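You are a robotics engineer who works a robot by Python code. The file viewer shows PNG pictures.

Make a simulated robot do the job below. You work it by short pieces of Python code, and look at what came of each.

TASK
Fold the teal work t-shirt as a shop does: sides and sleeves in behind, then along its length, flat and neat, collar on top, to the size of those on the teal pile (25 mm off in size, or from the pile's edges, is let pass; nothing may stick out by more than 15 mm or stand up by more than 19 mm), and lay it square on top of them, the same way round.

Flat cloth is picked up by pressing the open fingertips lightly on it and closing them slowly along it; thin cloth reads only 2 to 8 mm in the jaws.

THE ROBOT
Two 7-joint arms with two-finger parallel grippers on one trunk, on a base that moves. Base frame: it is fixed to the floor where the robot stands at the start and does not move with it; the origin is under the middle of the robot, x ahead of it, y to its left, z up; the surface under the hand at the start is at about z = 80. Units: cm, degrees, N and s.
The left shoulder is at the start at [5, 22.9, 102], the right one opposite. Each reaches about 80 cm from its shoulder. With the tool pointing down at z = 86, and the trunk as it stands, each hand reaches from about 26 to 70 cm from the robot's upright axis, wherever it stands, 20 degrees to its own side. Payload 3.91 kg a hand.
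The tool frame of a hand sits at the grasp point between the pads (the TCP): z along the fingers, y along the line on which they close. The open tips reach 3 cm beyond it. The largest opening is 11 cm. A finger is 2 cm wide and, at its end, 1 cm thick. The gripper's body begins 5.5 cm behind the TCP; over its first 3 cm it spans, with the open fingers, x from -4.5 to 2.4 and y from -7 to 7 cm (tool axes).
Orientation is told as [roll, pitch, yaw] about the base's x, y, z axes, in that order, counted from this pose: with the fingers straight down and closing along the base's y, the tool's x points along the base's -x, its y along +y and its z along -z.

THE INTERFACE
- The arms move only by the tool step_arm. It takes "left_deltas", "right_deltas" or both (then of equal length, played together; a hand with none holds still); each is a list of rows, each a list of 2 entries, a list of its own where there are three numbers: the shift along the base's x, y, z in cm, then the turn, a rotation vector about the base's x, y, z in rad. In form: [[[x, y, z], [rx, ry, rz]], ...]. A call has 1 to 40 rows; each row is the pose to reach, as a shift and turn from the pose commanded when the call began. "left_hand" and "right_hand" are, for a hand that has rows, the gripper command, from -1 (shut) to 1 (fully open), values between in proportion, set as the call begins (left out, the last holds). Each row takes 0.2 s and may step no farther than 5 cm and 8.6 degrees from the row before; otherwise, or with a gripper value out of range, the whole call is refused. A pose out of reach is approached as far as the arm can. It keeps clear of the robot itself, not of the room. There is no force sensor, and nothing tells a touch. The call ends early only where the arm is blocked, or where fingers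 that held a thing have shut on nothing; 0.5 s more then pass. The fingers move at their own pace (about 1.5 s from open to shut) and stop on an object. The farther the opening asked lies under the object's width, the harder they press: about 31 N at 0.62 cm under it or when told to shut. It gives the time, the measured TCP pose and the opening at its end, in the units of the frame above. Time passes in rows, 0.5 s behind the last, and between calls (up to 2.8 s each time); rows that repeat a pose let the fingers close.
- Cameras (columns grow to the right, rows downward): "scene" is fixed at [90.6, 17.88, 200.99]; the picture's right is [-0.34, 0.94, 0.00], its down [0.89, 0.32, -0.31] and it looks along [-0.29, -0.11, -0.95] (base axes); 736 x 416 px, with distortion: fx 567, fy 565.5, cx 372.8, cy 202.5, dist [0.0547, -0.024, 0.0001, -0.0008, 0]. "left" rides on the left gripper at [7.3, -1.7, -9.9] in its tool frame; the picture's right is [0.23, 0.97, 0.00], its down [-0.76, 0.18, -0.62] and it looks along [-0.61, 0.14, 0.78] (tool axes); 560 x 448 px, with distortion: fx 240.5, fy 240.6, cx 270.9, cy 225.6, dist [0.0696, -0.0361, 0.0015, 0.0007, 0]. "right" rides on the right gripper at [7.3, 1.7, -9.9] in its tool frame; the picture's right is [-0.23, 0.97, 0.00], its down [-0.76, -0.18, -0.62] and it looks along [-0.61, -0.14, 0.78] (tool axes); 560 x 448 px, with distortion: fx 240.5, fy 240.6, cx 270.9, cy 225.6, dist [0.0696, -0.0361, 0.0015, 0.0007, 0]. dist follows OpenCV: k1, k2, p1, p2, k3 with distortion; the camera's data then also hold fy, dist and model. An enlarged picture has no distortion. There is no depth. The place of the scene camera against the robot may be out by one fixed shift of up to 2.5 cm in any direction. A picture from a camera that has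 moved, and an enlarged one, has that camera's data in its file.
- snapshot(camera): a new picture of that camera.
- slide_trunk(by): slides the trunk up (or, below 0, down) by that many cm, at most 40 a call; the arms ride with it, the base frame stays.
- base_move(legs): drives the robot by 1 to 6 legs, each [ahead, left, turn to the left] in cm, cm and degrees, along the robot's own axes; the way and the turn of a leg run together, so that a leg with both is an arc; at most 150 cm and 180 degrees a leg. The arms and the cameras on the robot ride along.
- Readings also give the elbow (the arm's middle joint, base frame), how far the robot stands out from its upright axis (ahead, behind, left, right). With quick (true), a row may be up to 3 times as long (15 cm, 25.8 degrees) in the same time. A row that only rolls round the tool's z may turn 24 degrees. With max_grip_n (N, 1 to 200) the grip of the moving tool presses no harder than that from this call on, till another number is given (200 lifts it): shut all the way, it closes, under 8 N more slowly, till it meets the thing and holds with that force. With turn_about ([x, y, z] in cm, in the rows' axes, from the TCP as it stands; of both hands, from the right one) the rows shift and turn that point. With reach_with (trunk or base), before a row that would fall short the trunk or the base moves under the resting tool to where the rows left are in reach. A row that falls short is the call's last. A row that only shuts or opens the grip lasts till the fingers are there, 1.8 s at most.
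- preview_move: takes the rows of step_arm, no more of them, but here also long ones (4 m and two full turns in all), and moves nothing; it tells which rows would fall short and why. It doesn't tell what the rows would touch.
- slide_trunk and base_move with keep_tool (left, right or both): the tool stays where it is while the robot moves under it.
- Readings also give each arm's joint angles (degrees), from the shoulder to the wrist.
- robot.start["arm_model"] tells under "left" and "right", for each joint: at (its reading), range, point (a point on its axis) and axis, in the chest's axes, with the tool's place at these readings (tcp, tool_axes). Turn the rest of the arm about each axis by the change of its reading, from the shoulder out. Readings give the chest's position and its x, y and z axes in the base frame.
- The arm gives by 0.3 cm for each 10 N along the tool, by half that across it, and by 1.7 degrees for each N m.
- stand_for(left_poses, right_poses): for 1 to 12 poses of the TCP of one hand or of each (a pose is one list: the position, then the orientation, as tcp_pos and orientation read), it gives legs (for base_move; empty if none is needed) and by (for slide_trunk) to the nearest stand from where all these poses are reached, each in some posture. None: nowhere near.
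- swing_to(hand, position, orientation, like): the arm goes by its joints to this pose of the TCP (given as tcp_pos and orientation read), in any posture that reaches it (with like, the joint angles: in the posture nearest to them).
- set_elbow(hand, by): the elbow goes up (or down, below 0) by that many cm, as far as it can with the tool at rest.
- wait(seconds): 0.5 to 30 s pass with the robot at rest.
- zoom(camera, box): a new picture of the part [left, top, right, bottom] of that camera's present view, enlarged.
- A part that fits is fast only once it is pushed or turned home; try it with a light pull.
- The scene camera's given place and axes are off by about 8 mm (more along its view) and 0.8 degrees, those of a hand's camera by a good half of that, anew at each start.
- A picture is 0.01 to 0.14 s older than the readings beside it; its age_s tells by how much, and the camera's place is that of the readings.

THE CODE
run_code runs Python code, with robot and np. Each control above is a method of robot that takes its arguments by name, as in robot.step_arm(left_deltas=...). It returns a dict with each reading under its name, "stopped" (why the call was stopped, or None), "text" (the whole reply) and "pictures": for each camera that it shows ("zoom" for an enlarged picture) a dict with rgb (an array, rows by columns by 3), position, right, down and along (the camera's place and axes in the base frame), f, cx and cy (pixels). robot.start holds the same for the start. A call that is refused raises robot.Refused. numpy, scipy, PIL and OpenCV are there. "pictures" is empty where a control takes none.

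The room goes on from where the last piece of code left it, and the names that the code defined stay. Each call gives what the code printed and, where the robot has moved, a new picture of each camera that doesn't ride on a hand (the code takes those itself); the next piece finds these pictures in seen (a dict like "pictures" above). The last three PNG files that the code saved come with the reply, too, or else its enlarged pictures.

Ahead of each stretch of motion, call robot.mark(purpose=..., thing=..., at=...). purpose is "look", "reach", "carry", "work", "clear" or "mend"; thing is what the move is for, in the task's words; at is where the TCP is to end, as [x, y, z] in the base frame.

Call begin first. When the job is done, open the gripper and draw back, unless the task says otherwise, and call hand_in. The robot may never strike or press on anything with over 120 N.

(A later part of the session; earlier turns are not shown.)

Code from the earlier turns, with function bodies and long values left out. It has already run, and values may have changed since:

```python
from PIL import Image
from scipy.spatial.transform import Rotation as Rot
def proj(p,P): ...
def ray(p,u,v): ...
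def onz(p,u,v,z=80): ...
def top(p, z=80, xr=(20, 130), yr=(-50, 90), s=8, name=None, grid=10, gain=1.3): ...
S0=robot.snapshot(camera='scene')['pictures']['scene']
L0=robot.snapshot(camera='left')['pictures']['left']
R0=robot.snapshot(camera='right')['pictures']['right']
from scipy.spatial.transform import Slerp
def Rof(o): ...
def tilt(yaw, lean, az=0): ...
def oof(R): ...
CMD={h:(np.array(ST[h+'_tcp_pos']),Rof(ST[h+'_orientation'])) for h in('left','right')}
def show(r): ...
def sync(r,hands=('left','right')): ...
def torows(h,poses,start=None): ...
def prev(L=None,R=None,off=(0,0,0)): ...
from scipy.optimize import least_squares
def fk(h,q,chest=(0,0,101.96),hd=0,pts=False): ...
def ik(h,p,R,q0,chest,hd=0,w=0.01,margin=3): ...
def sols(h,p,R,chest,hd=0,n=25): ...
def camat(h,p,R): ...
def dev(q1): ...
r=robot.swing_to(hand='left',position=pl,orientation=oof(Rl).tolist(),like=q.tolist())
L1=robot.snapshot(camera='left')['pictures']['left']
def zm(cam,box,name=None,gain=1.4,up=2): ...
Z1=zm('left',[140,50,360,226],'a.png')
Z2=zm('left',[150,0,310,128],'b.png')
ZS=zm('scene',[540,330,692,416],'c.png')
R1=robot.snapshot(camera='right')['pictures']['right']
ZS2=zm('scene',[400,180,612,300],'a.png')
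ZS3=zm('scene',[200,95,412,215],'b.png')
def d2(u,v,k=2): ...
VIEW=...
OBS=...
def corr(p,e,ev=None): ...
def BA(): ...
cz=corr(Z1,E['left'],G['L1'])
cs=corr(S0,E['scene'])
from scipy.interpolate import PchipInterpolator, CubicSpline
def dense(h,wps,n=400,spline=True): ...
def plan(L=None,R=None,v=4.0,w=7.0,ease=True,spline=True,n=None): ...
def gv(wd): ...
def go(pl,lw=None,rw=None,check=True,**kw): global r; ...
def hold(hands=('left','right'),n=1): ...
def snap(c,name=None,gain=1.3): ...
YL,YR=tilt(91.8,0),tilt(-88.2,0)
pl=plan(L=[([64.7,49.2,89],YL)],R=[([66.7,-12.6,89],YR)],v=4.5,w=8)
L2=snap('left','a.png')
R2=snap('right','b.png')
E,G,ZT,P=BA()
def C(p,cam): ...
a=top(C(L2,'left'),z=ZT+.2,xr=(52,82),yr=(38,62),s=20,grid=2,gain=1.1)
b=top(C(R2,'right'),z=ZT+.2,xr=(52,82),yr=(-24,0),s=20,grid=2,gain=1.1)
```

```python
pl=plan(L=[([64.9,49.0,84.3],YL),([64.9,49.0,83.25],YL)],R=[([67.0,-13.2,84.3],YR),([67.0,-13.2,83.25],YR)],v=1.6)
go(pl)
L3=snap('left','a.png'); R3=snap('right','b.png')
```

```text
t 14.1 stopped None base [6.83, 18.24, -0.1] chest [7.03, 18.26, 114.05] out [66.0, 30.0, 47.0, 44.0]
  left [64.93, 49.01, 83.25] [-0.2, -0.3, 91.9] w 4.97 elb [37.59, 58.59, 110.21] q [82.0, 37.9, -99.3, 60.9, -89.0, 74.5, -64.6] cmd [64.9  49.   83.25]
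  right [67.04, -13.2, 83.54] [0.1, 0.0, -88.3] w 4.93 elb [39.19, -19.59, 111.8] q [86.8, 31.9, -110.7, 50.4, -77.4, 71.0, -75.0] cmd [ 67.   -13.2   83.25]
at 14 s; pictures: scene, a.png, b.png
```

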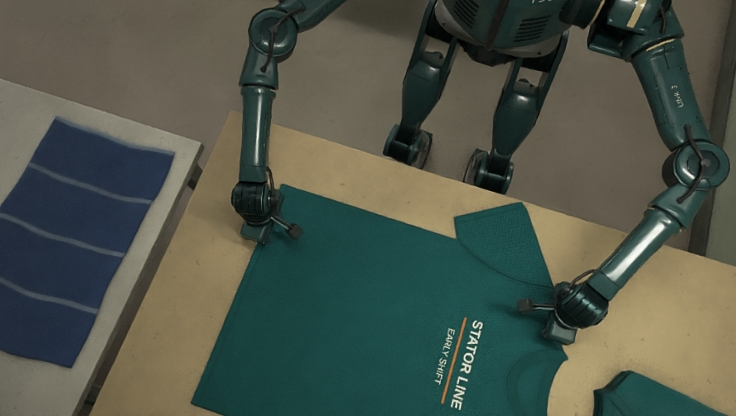

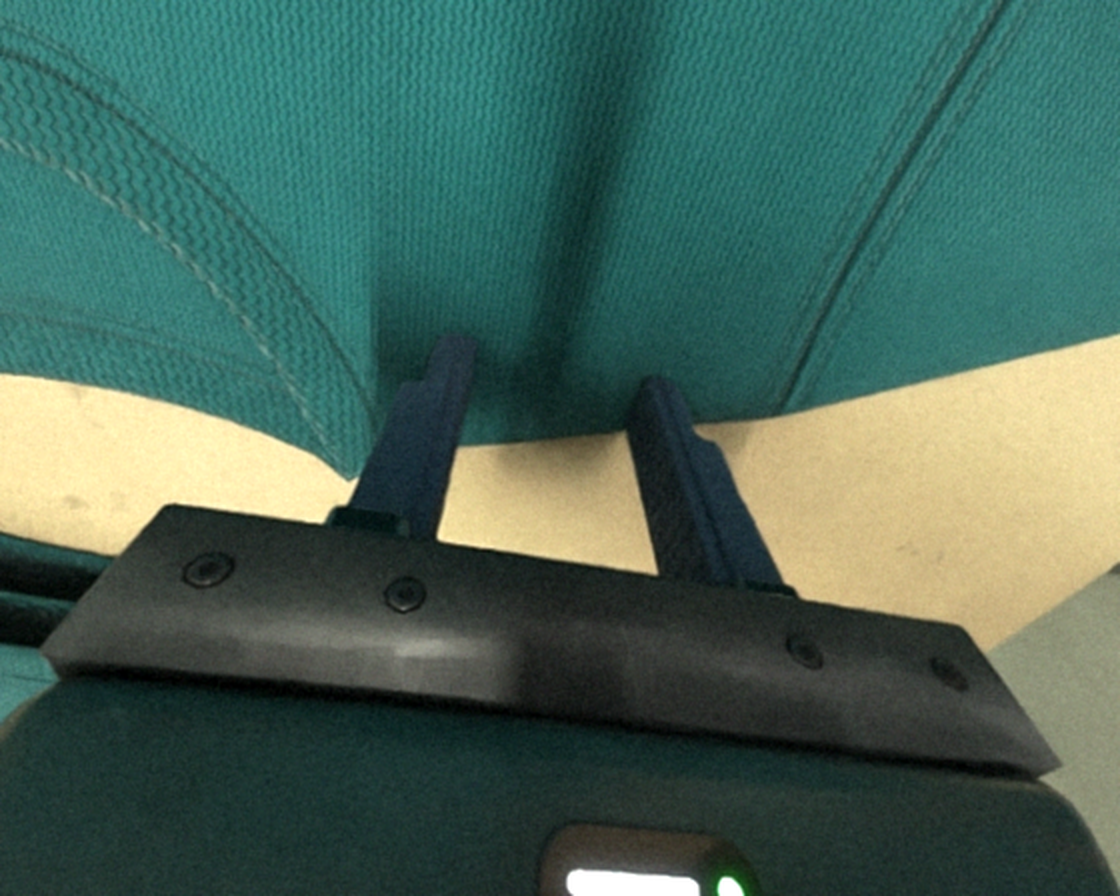

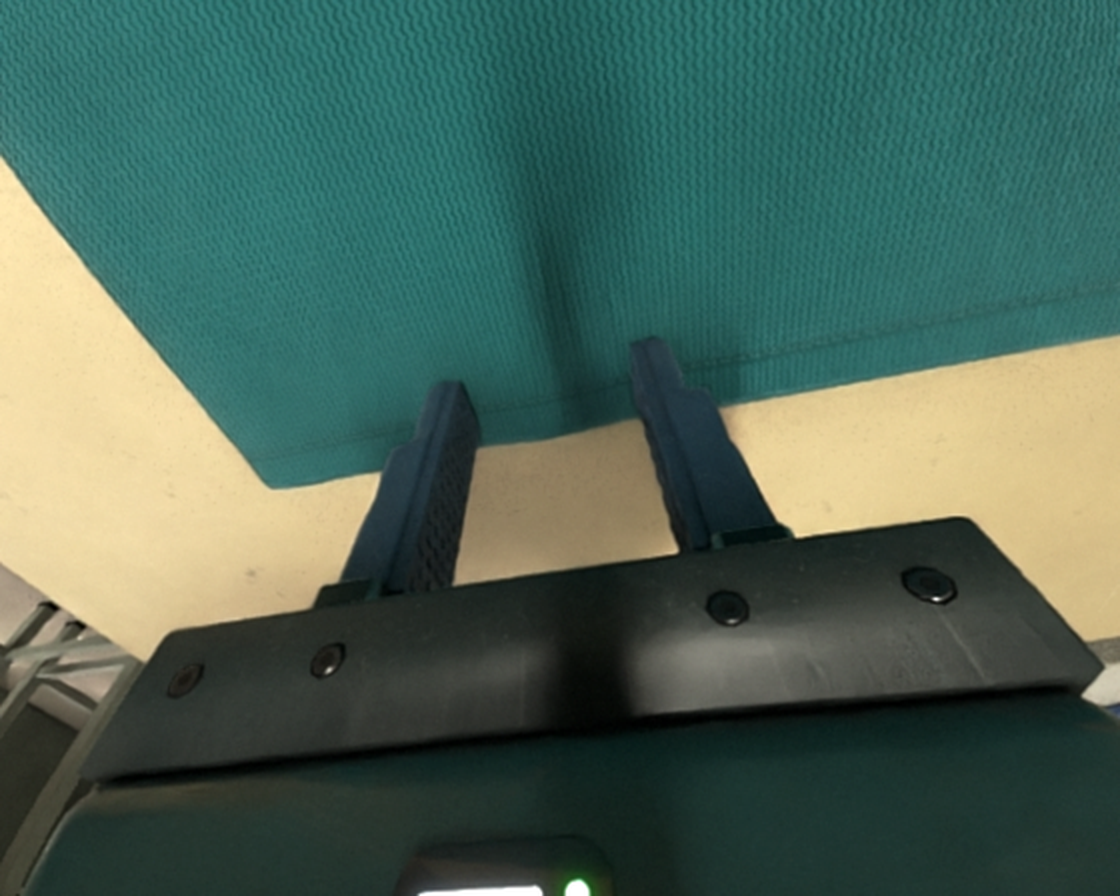

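```python
go(plan(L=[([64.9,49.0,82.8],YL)],ease=False))
```

```text
t 14.6 stopped None base [6.83, 18.24, -0.1] chest [7.01, 18.24, 114.04] out [66.0, 30.0, 46.0, 45.0]
  left [64.94, 48.98, 83.1] [-0.3, -0.2, 91.9] w 4.97 elb [37.61, 58.5, 110.09] q [81.8, 37.9, -99.2, 60.7, -89.0, 74.2, -64.7] cmd [64.9 49.  82.8]
  right [67.03, -13.21, 83.54] [0.2, 0.0, -88.3] w 4.93 elb [39.19, -19.59, 111.8] q [86.8, 32.0, -110.8, 50.5, -77.4, 70.9, -75.0] cmd [ 67.   -13.2   83.25]
at 15 s; pictures: scene
```

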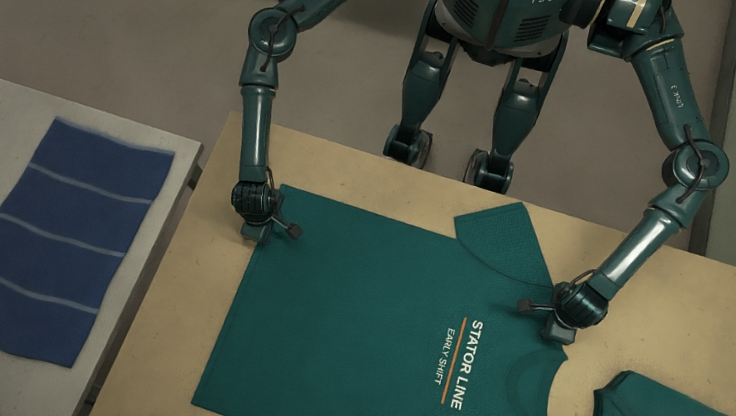

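```python
pl={'left':[(np.array([64.9,49.0,82.9]),YL)]*5,'right':[(np.array([67.0,-13.2,83.33]),YR)]*5}
go(pl,lw=0,rw=0)
L3=snap('left','a.png'); R3=snap('right','b.png')
```

```text
t 15.9 stopped None base [6.83, 18.24, -0.1] chest [7.04, 18.24, 114.03] out [65.0, 30.0, 47.0, 45.0]
  left [65.01, 48.93, 83.14] [-0.6, -0.2, 91.8] w 0.45 elb [37.6, 58.59, 110.11] q [81.8, 38.0, -99.2, 61.0, -89.2, 74.1, -64.5] cmd [64.9 49.  82.9]
  right [67.0, -13.14, 83.61] [0.3, -0.1, -88.2] w 0.42 elb [39.1, -19.69, 111.91] q [86.9, 32.1, -110.8, 51.1, -77.7, 70.8, -74.6] cmd [ 67.   -13.2   83.33]
at 16 s; pictures: scene, a.png, b.png
```

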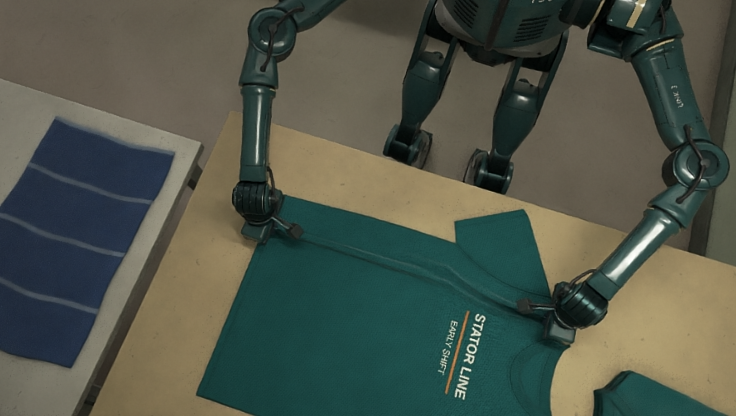

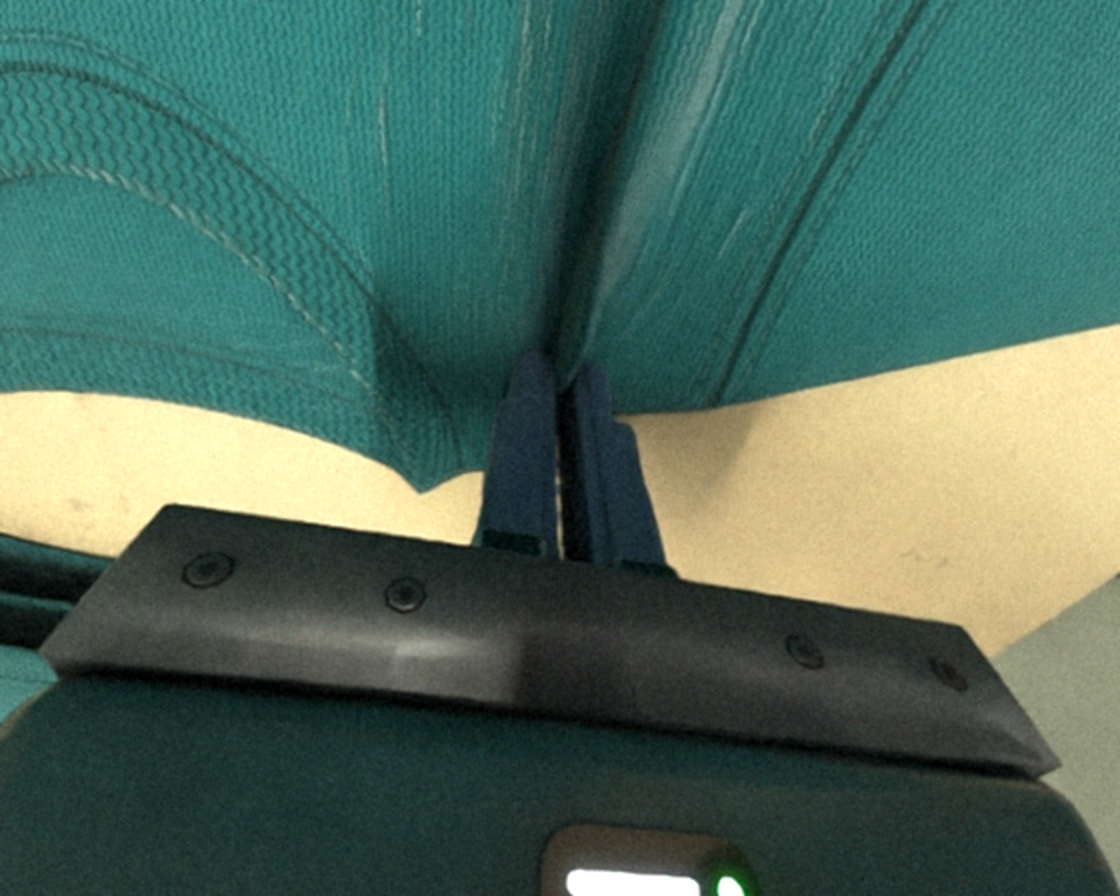

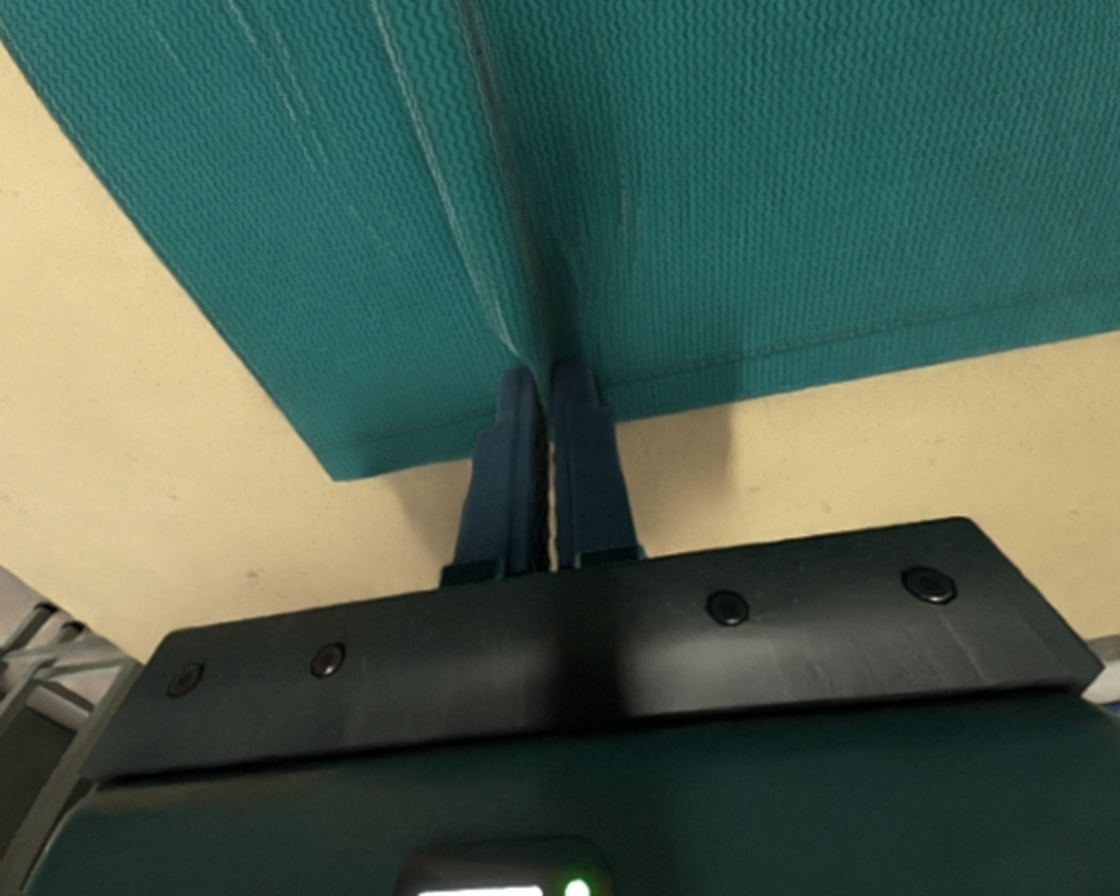

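```python
def tip(p,R): return (np.array(p,float)-3*R.apply([0,0,-1]),R)   # pose that puts the fingertips at p
def both(x,z,lean,yc,half=31.22,skew=0,az=0):
    s=np.radians(skew)
    return (tip([x-half*np.sin(s),yc+half*np.cos(s),z],tilt(90+skew,lean,az)),tip([x+half*np.sin(s),yc-half*np.cos(s),z-0+0.45],tilt(-90+skew,lean,az)))
W=[both(65.5,87,2,17.7,31.18,1.8),both(58,104,14,16,skew=1.2),both(47,122,30,14,skew=.4),both(40,132,40,13)]
pl=plan(L=[w[0] for w in W],R=[w[1] for w in W],v=3.2)
robot.mark(purpose='work',thing='teal work t-shirt',at=W[-1][0][0].round(1).tolist())
go(pl)
L4=snap('left','a.png'); R4=snap('right','b.png')
```

```text
t 20.6 stopped None base [6.83, 18.24, -0.1] chest [7.12, 18.23, 113.9] out [34.0, 30.0, 55.0, 58.0]
  left [38.12, 44.14, 134.29] [-40.3, -0.1, 89.9] w 0.42 elb [21.72, 66.49, 129.09] q [146.2, 58.4, -74.7, 111.7, -70.4, 113.2, -31.5] cmd [ 38.07  44.22 134.3 ]
  right [38.03, -18.28, 134.75] [39.9, 0.2, -89.7] w 0.38 elb [16.5, -33.31, 125.0] q [157.6, 71.0, -88.7, 104.7, -72.9, 113.6, -52.7] cmd [ 38.07 -18.22 134.75]
at 21 s; pictures: scene, a.png, b.png
```

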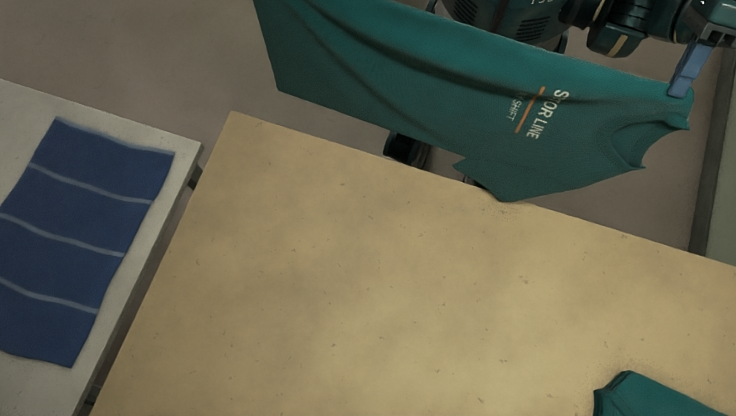

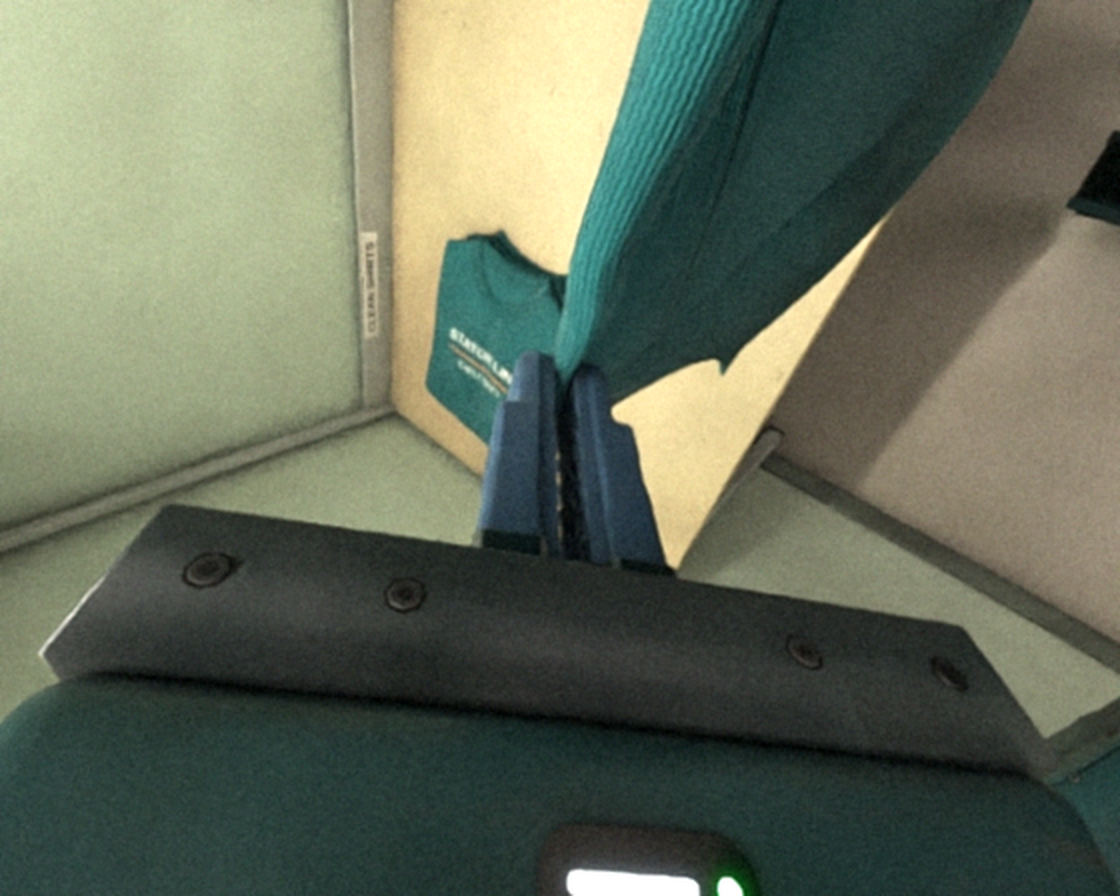

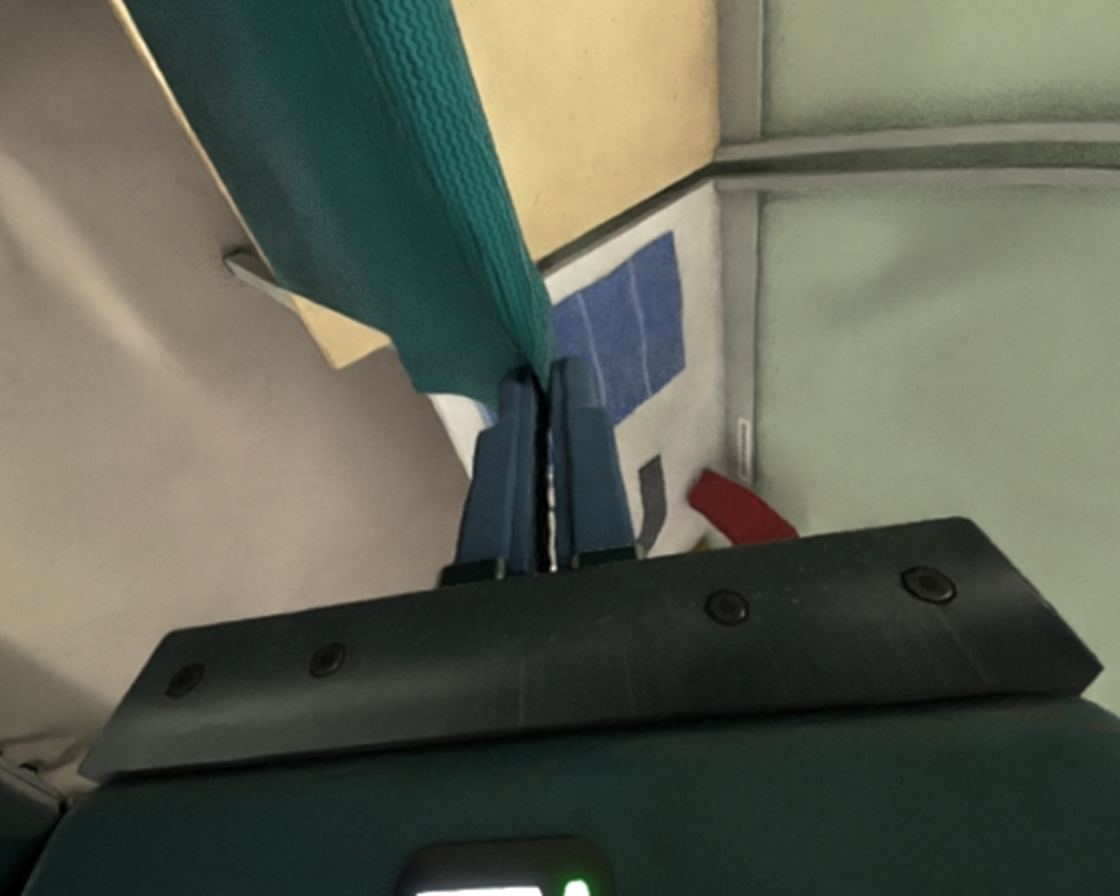

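```python
show(r)
Za=zm('scene',[240,0,700,260],'a.png',gain=1.8)
Zb=zm('scene',[420,130,600,232],'b.png',gain=1.8)
cs=C(S0,'scene')
def onx(p,u,v,x):
    d=ray(p,u,v); return p['position']+d*(x-p['position'][0])/d[0]
for n,(u,v) in dict(hemF=(277,91),pit=(465,158),slv1=(452,167),tip=(503,201),sh=(604,178),neckF=(646,167),neckN=(690,129)).items():
    print(n,onx(cs,u,v,40).round(1),onx(cs,u,v,41.5).round(1))
```

```text
t 20.6 stopped None base [6.83, 18.24, -0.1] chest [7.12, 18.23, 113.9] out [34.0, 30.0, 55.0, 58.0]
  left [38.12, 44.14, 134.29] [-40.3, -0.1, 89.9] w 0.42 elb [21.72, 66.49, 129.09] q [146.2, 58.4, -74.7, 111.7, -70.4, 113.2, -31.5] cmd [ 38.07  44.22 134.3 ]
  right [38.03, -18.28, 134.75] [39.9, 0.2, -89.7] w 0.38 elb [16.5, -33.31, 125.0] q [157.6, 71.0, -88.7, 104.7, -72.9, 113.6, -52.7] cmd [ 38.07 -18.22 134.75]
hemF [ 40.  -21.6  91.5] [ 41.5 -20.4  94.8]
pit [40.  21.4 90.1] [41.5 21.3 93.4]
slv1 [40.  19.5 83.2] [41.5 19.5 86.7]
tip [40.  33.6 73.7] [41.5 33.1 77.5]
sh [ 40.   46.6 101.6] [ 41.5  45.8 104.6]
neckF [ 40.   50.3 110.5] [ 41.5  49.4 113.2]
neckN [ 40.   49.9 125.2] [ 41.5  49.  127.5]
at 23 s; pictures: a.png, b.png
```

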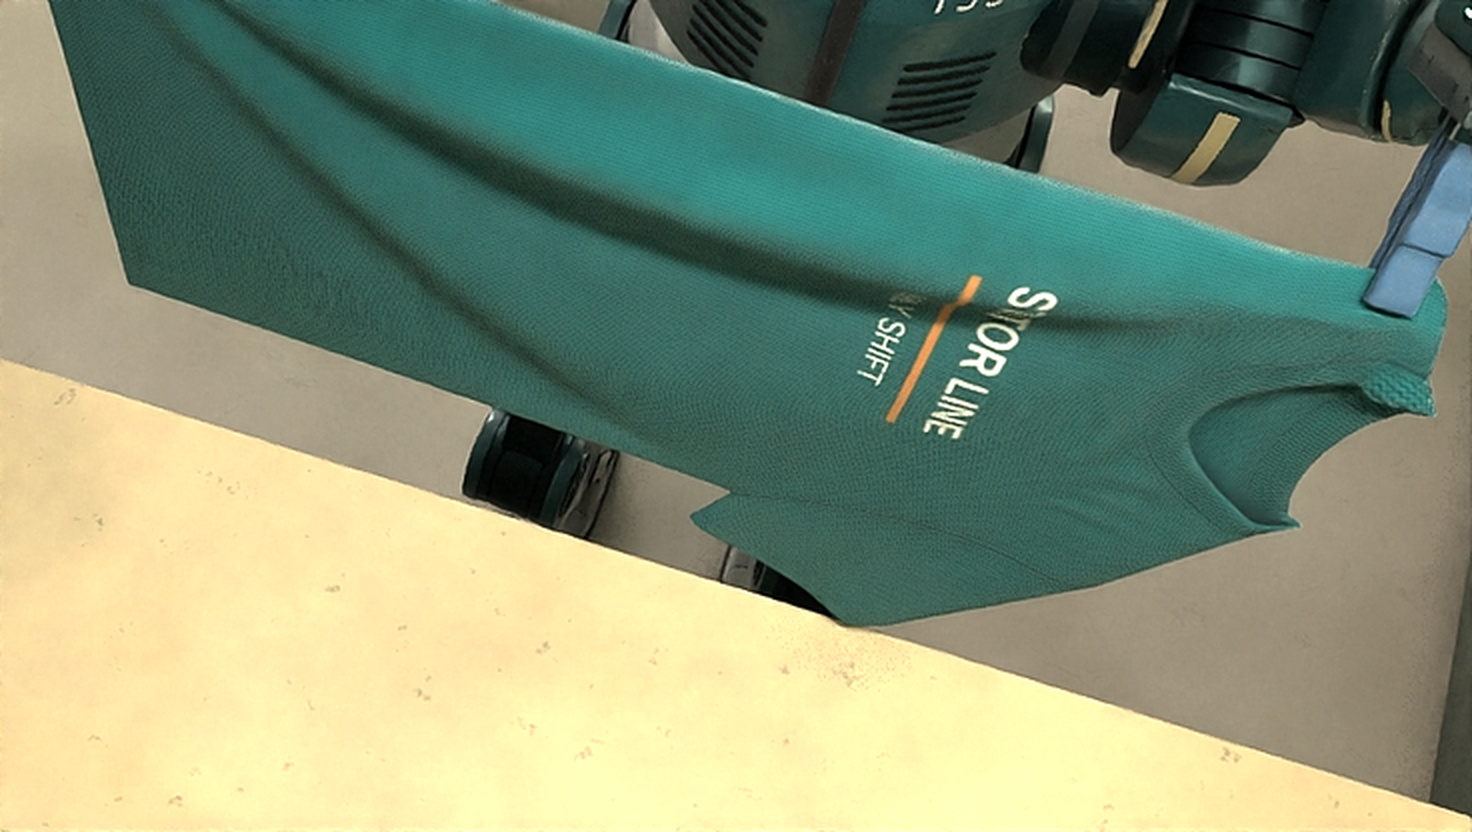

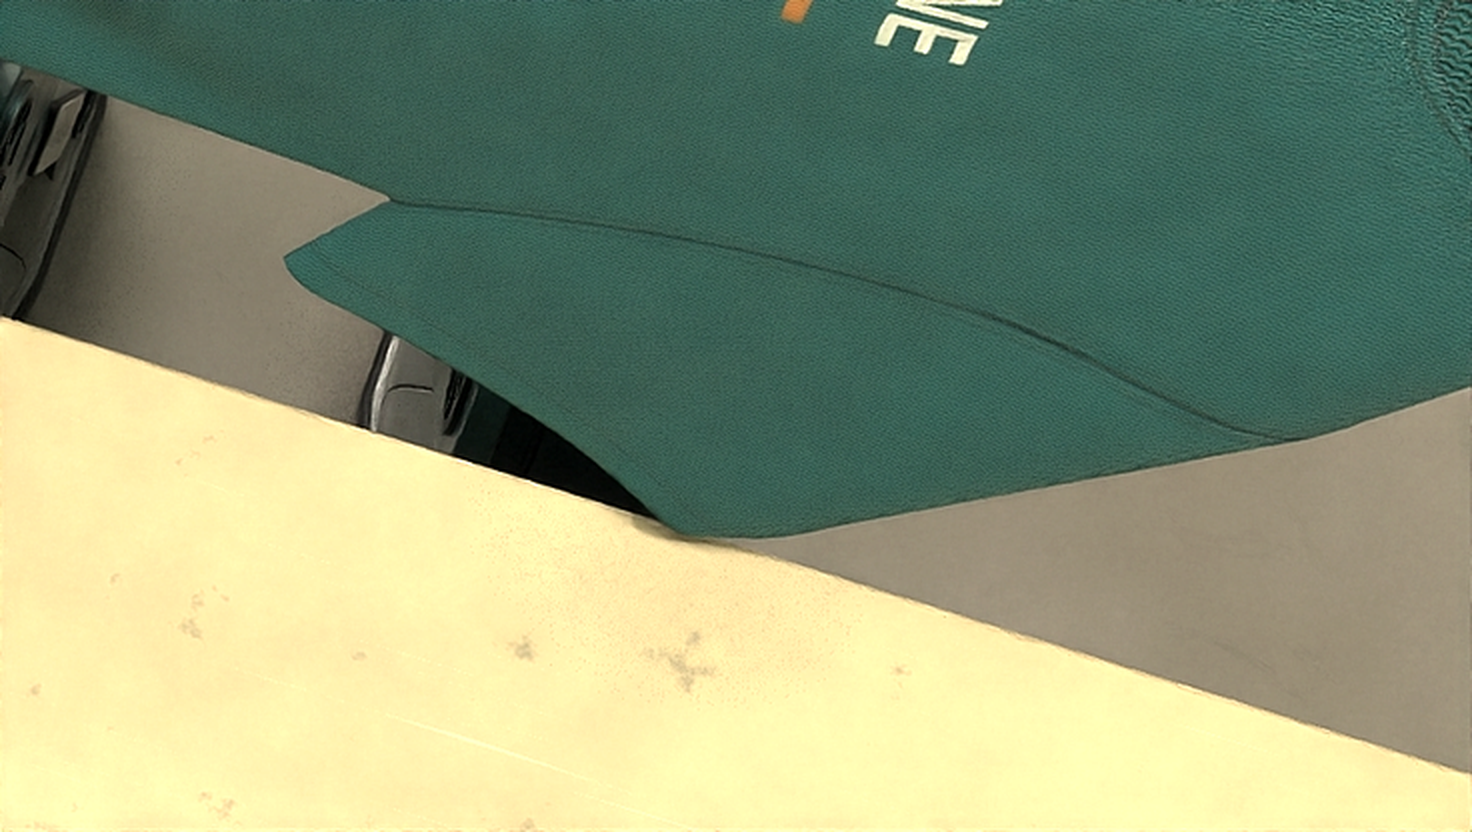

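```python
W=[both(37.5,133.5,48,13,31.9)]
pl=plan(L=[w[0] for w in W],R=[w[1] for w in W],v=1.5,w=4,ease=False)
go(pl)
Za=zm('scene',[240,0,700,260],'a.png',gain=1.8)
L4=snap('left','b.png'); R4=snap('right','c.png')
```

```text
t 24.2 stopped None base [6.83, 18.24, -0.1] chest [7.11, 18.22, 113.9] out [31.0, 30.0, 56.0, 59.0]
  left [35.37, 44.88, 135.49] [-48.2, 0.0, 89.8] w 0.42 elb [20.01, 67.49, 128.29] q [149.3, 61.8, -71.0, 116.3, -71.4, 112.9, -30.8] cmd [ 35.27  44.9  135.51]
  right [35.26, -18.9, 135.99] [47.8, 0.1, -90.0] w 0.38 elb [15.09, -34.09, 123.5] q [160.9, 74.8, -84.9, 108.9, -74.3, 113.4, -52.3] cmd [ 35.27 -18.9  135.96]
at 26 s; pictures: scene, a.png, b.png, c.png
```

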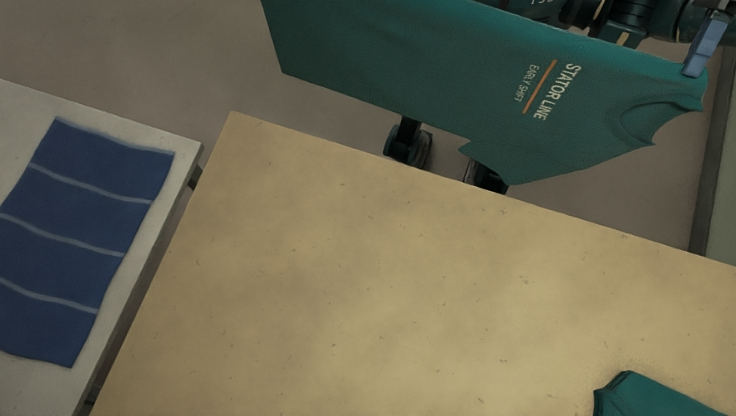

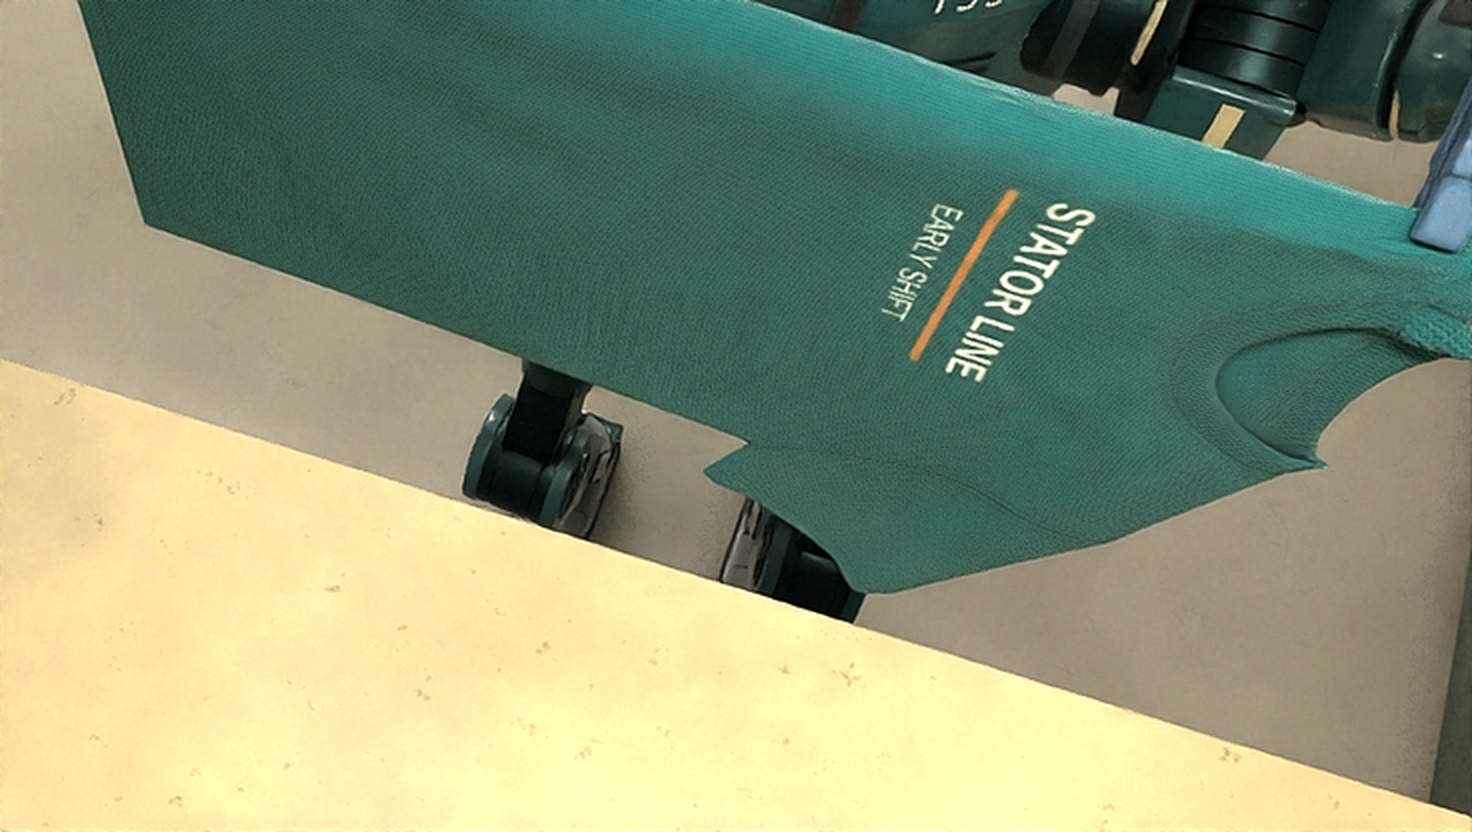

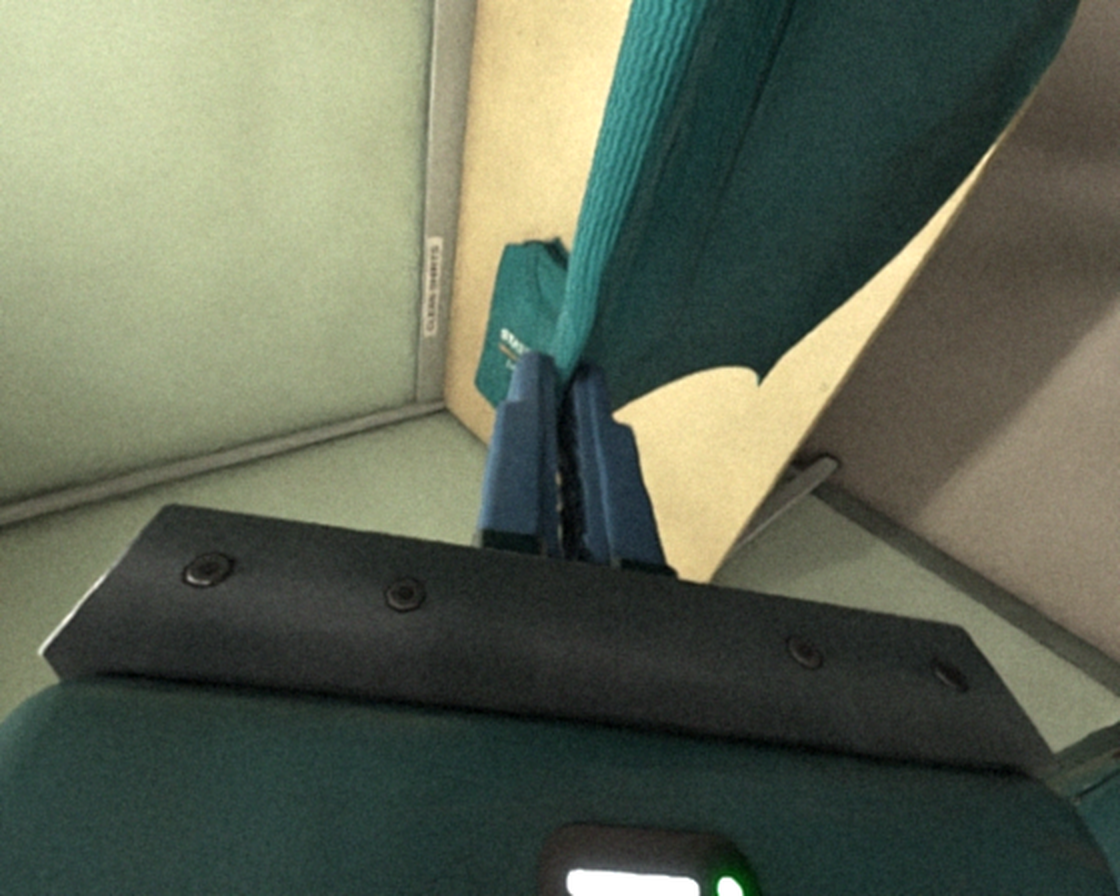

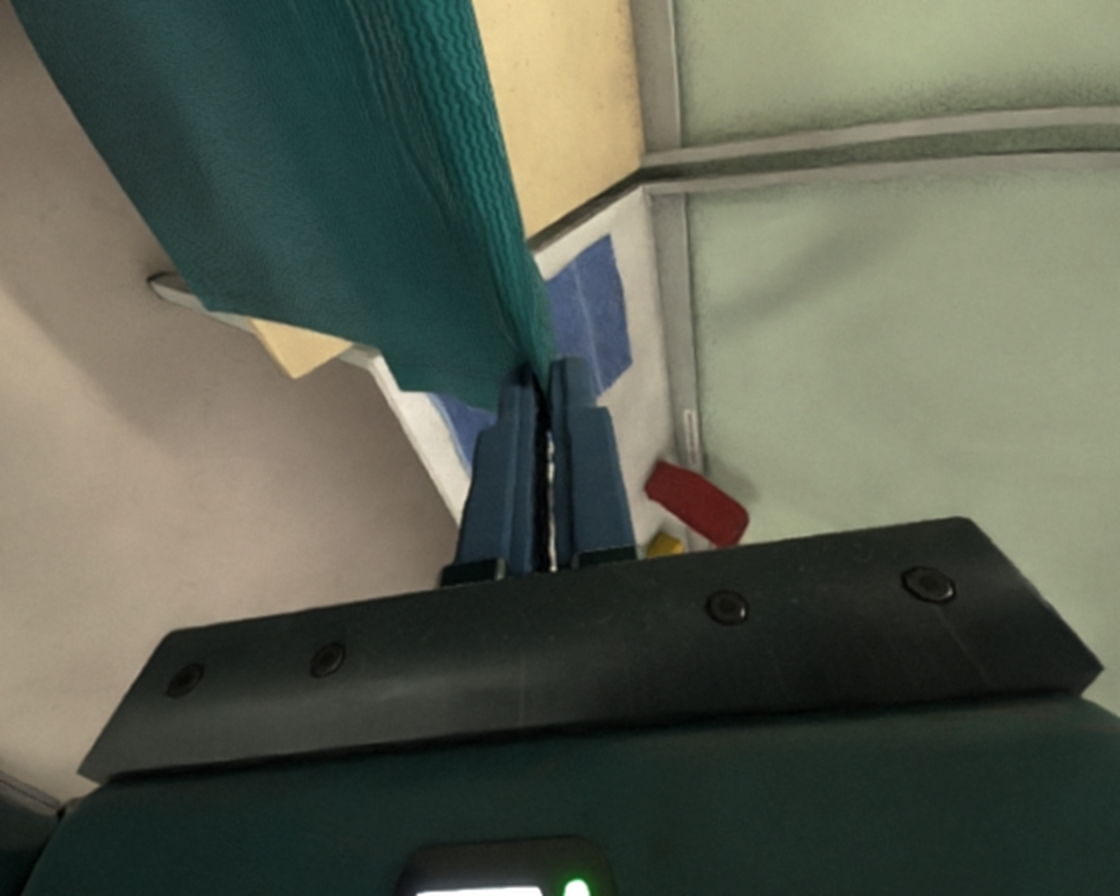

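```python
H=31.9
W=[both(38.8,127.5,42,13,H),both(45,120,35,13,H),both(55,111,27,13,H),both(65,102,20,13,H)]
robot.mark(purpose='work',thing='teal work t-shirt',at=[90,44.9,83.6])
ok=go(plan(L=[w[0] for w in W],R=[w[1] for w in W],v=2.6))
if ok and not r['stopped']:
    Sm=snap('scene','a.png')
    r=robot.base_move(legs=[[17.2,-5.2,0]],keep_tool='both'); print(r['text'][:200]); show(r)
```

```text
t 30.1 stopped None base [6.83, 18.24, -0.1] chest [7.1, 18.23, 113.95] out [60.0, 30.0, 51.0, 54.0]
  left [64.0, 44.84, 104.78] [-20.3, 0.2, 89.7] w 0.42 elb [33.5, 62.89, 119.91] q [106.4, 48.3, -98.1, 89.2, -92.3, 78.9, -48.9] cmd [ 63.97  44.9  104.82]
  right [63.92, -18.82, 105.27] [20.3, 0.1, -90.0] w 0.35 elb [29.3, -29.5, 120.81] q [113.2, 56.6, -107.6, 82.9, -86.3, 75.2, -64.5] cmd [ 63.97 -18.9  105.27]
clock: 35.0
left_tcp_pos: [63.87, 44.91, 104.83]
left_orientation: [-20.4, 0.0, 89.7]
left_gripper_width: 0.42
left_joint angles: [110.5, 79.1, -93.8, 127.2, -92.2, 87.0, -42.0]
left_elbow: [36.61, 65
t 35.0 stopped None base [24.27, 13.3, -0.1] chest [24.09, 13.02, 114.04] out [43.0, 30.0, 59.0, 59.0]
  left [63.87, 44.91, 104.83] [-20.4, 0.0, 89.7] w 0.42 elb [36.61, 65.99, 116.7] q [110.5, 79.1, -93.8, 127.2, -92.2, 87.0, -42.0] cmd [ 63.97  44.9  104.82]
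  right [63.84, -18.84, 105.31] [20.2, 0.1, -90.0] w 0.35 elb [36.39, -39.8, 118.01] q [121.4, 77.9, -104.9, 126.6, -90.3, 85.4, -41.7] cmd [ 63.97 -18.9  105.27]
at 35 s; pictures: scene, a.png
```

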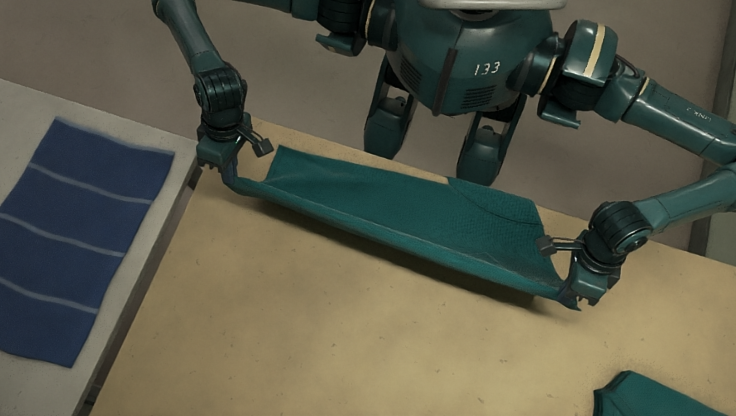

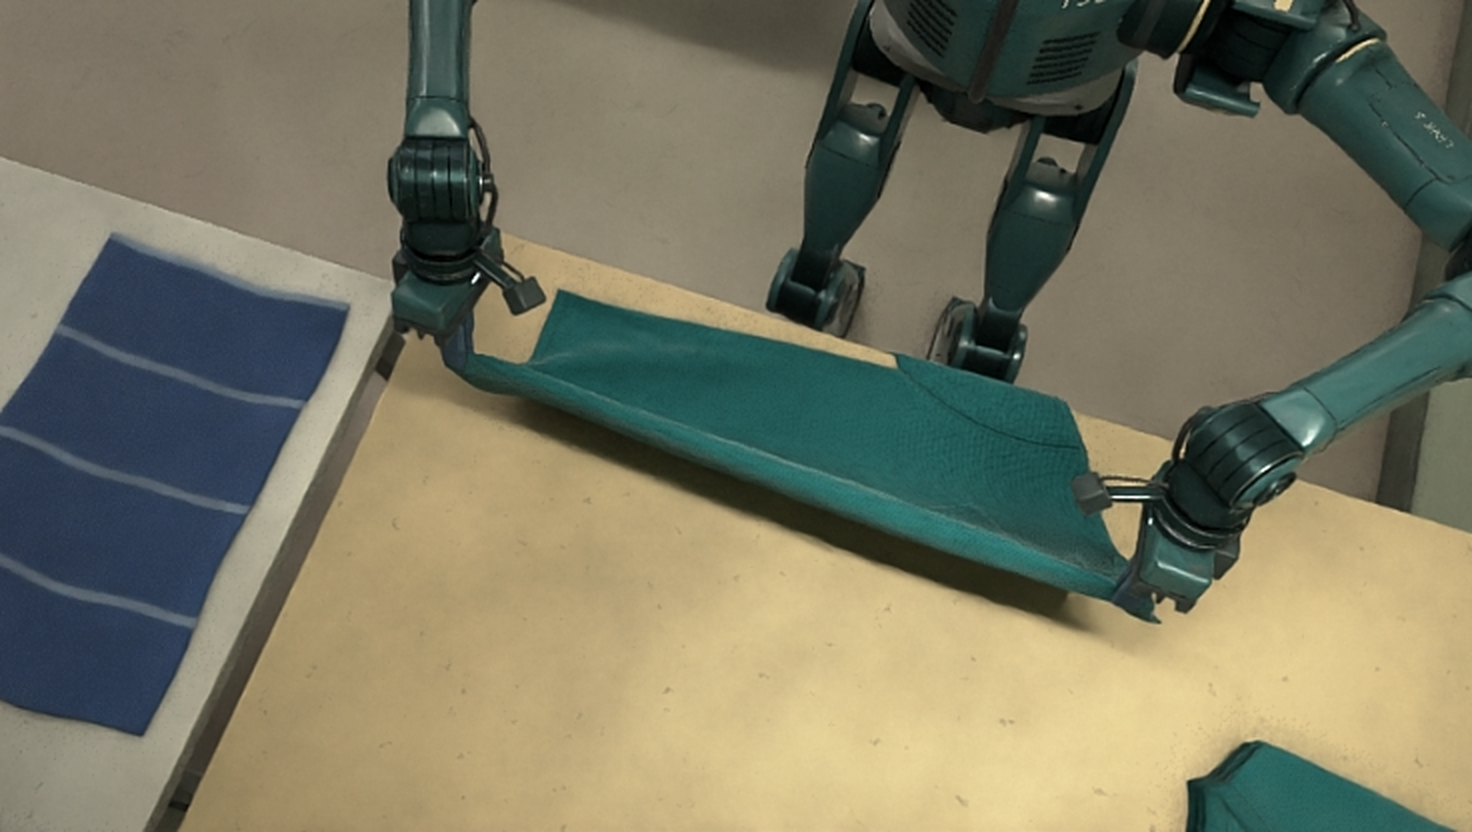

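```python
W=[both(76,94,16,13,H),both(85,86.5,13,13,H),both(90.5,82.5,12,13,H)]
go(plan(L=[w[0] for w in W],R=[w[1] for w in W],v=2.2))
S2=snap('scene')
top(C(S2,'scene'),z=ZT+.3,xr=(35,105),yr=(-35,65),s=12,name='a.png',grid=5)
L5=snap('left','b.png'); R5=snap('right','c.png')
```

```text
t 39.7 stopped None base [24.27, 13.29, -0.1] chest [24.13, 13.01, 114.01] out [70.0, 30.0, 43.0, 43.0]
  left [89.7, 44.86, 85.4] [-12.7, 0.2, 89.6] w 0.42 elb [56.58, 50.1, 110.39] q [83.0, 31.0, -98.4, 44.8, -88.8, 64.9, -75.4] cmd [89.88 44.9  85.43]
  right [89.68, -18.72, 85.86] [12.4, 0.3, -90.3] w 0.35 elb [56.8, -23.59, 111.69] q [86.3, 29.6, -106.2, 44.1, -82.1, 63.2, -75.3] cmd [ 89.88 -18.9   85.88]
at 40 s; pictures: scene, a.png, b.png, c.png
```

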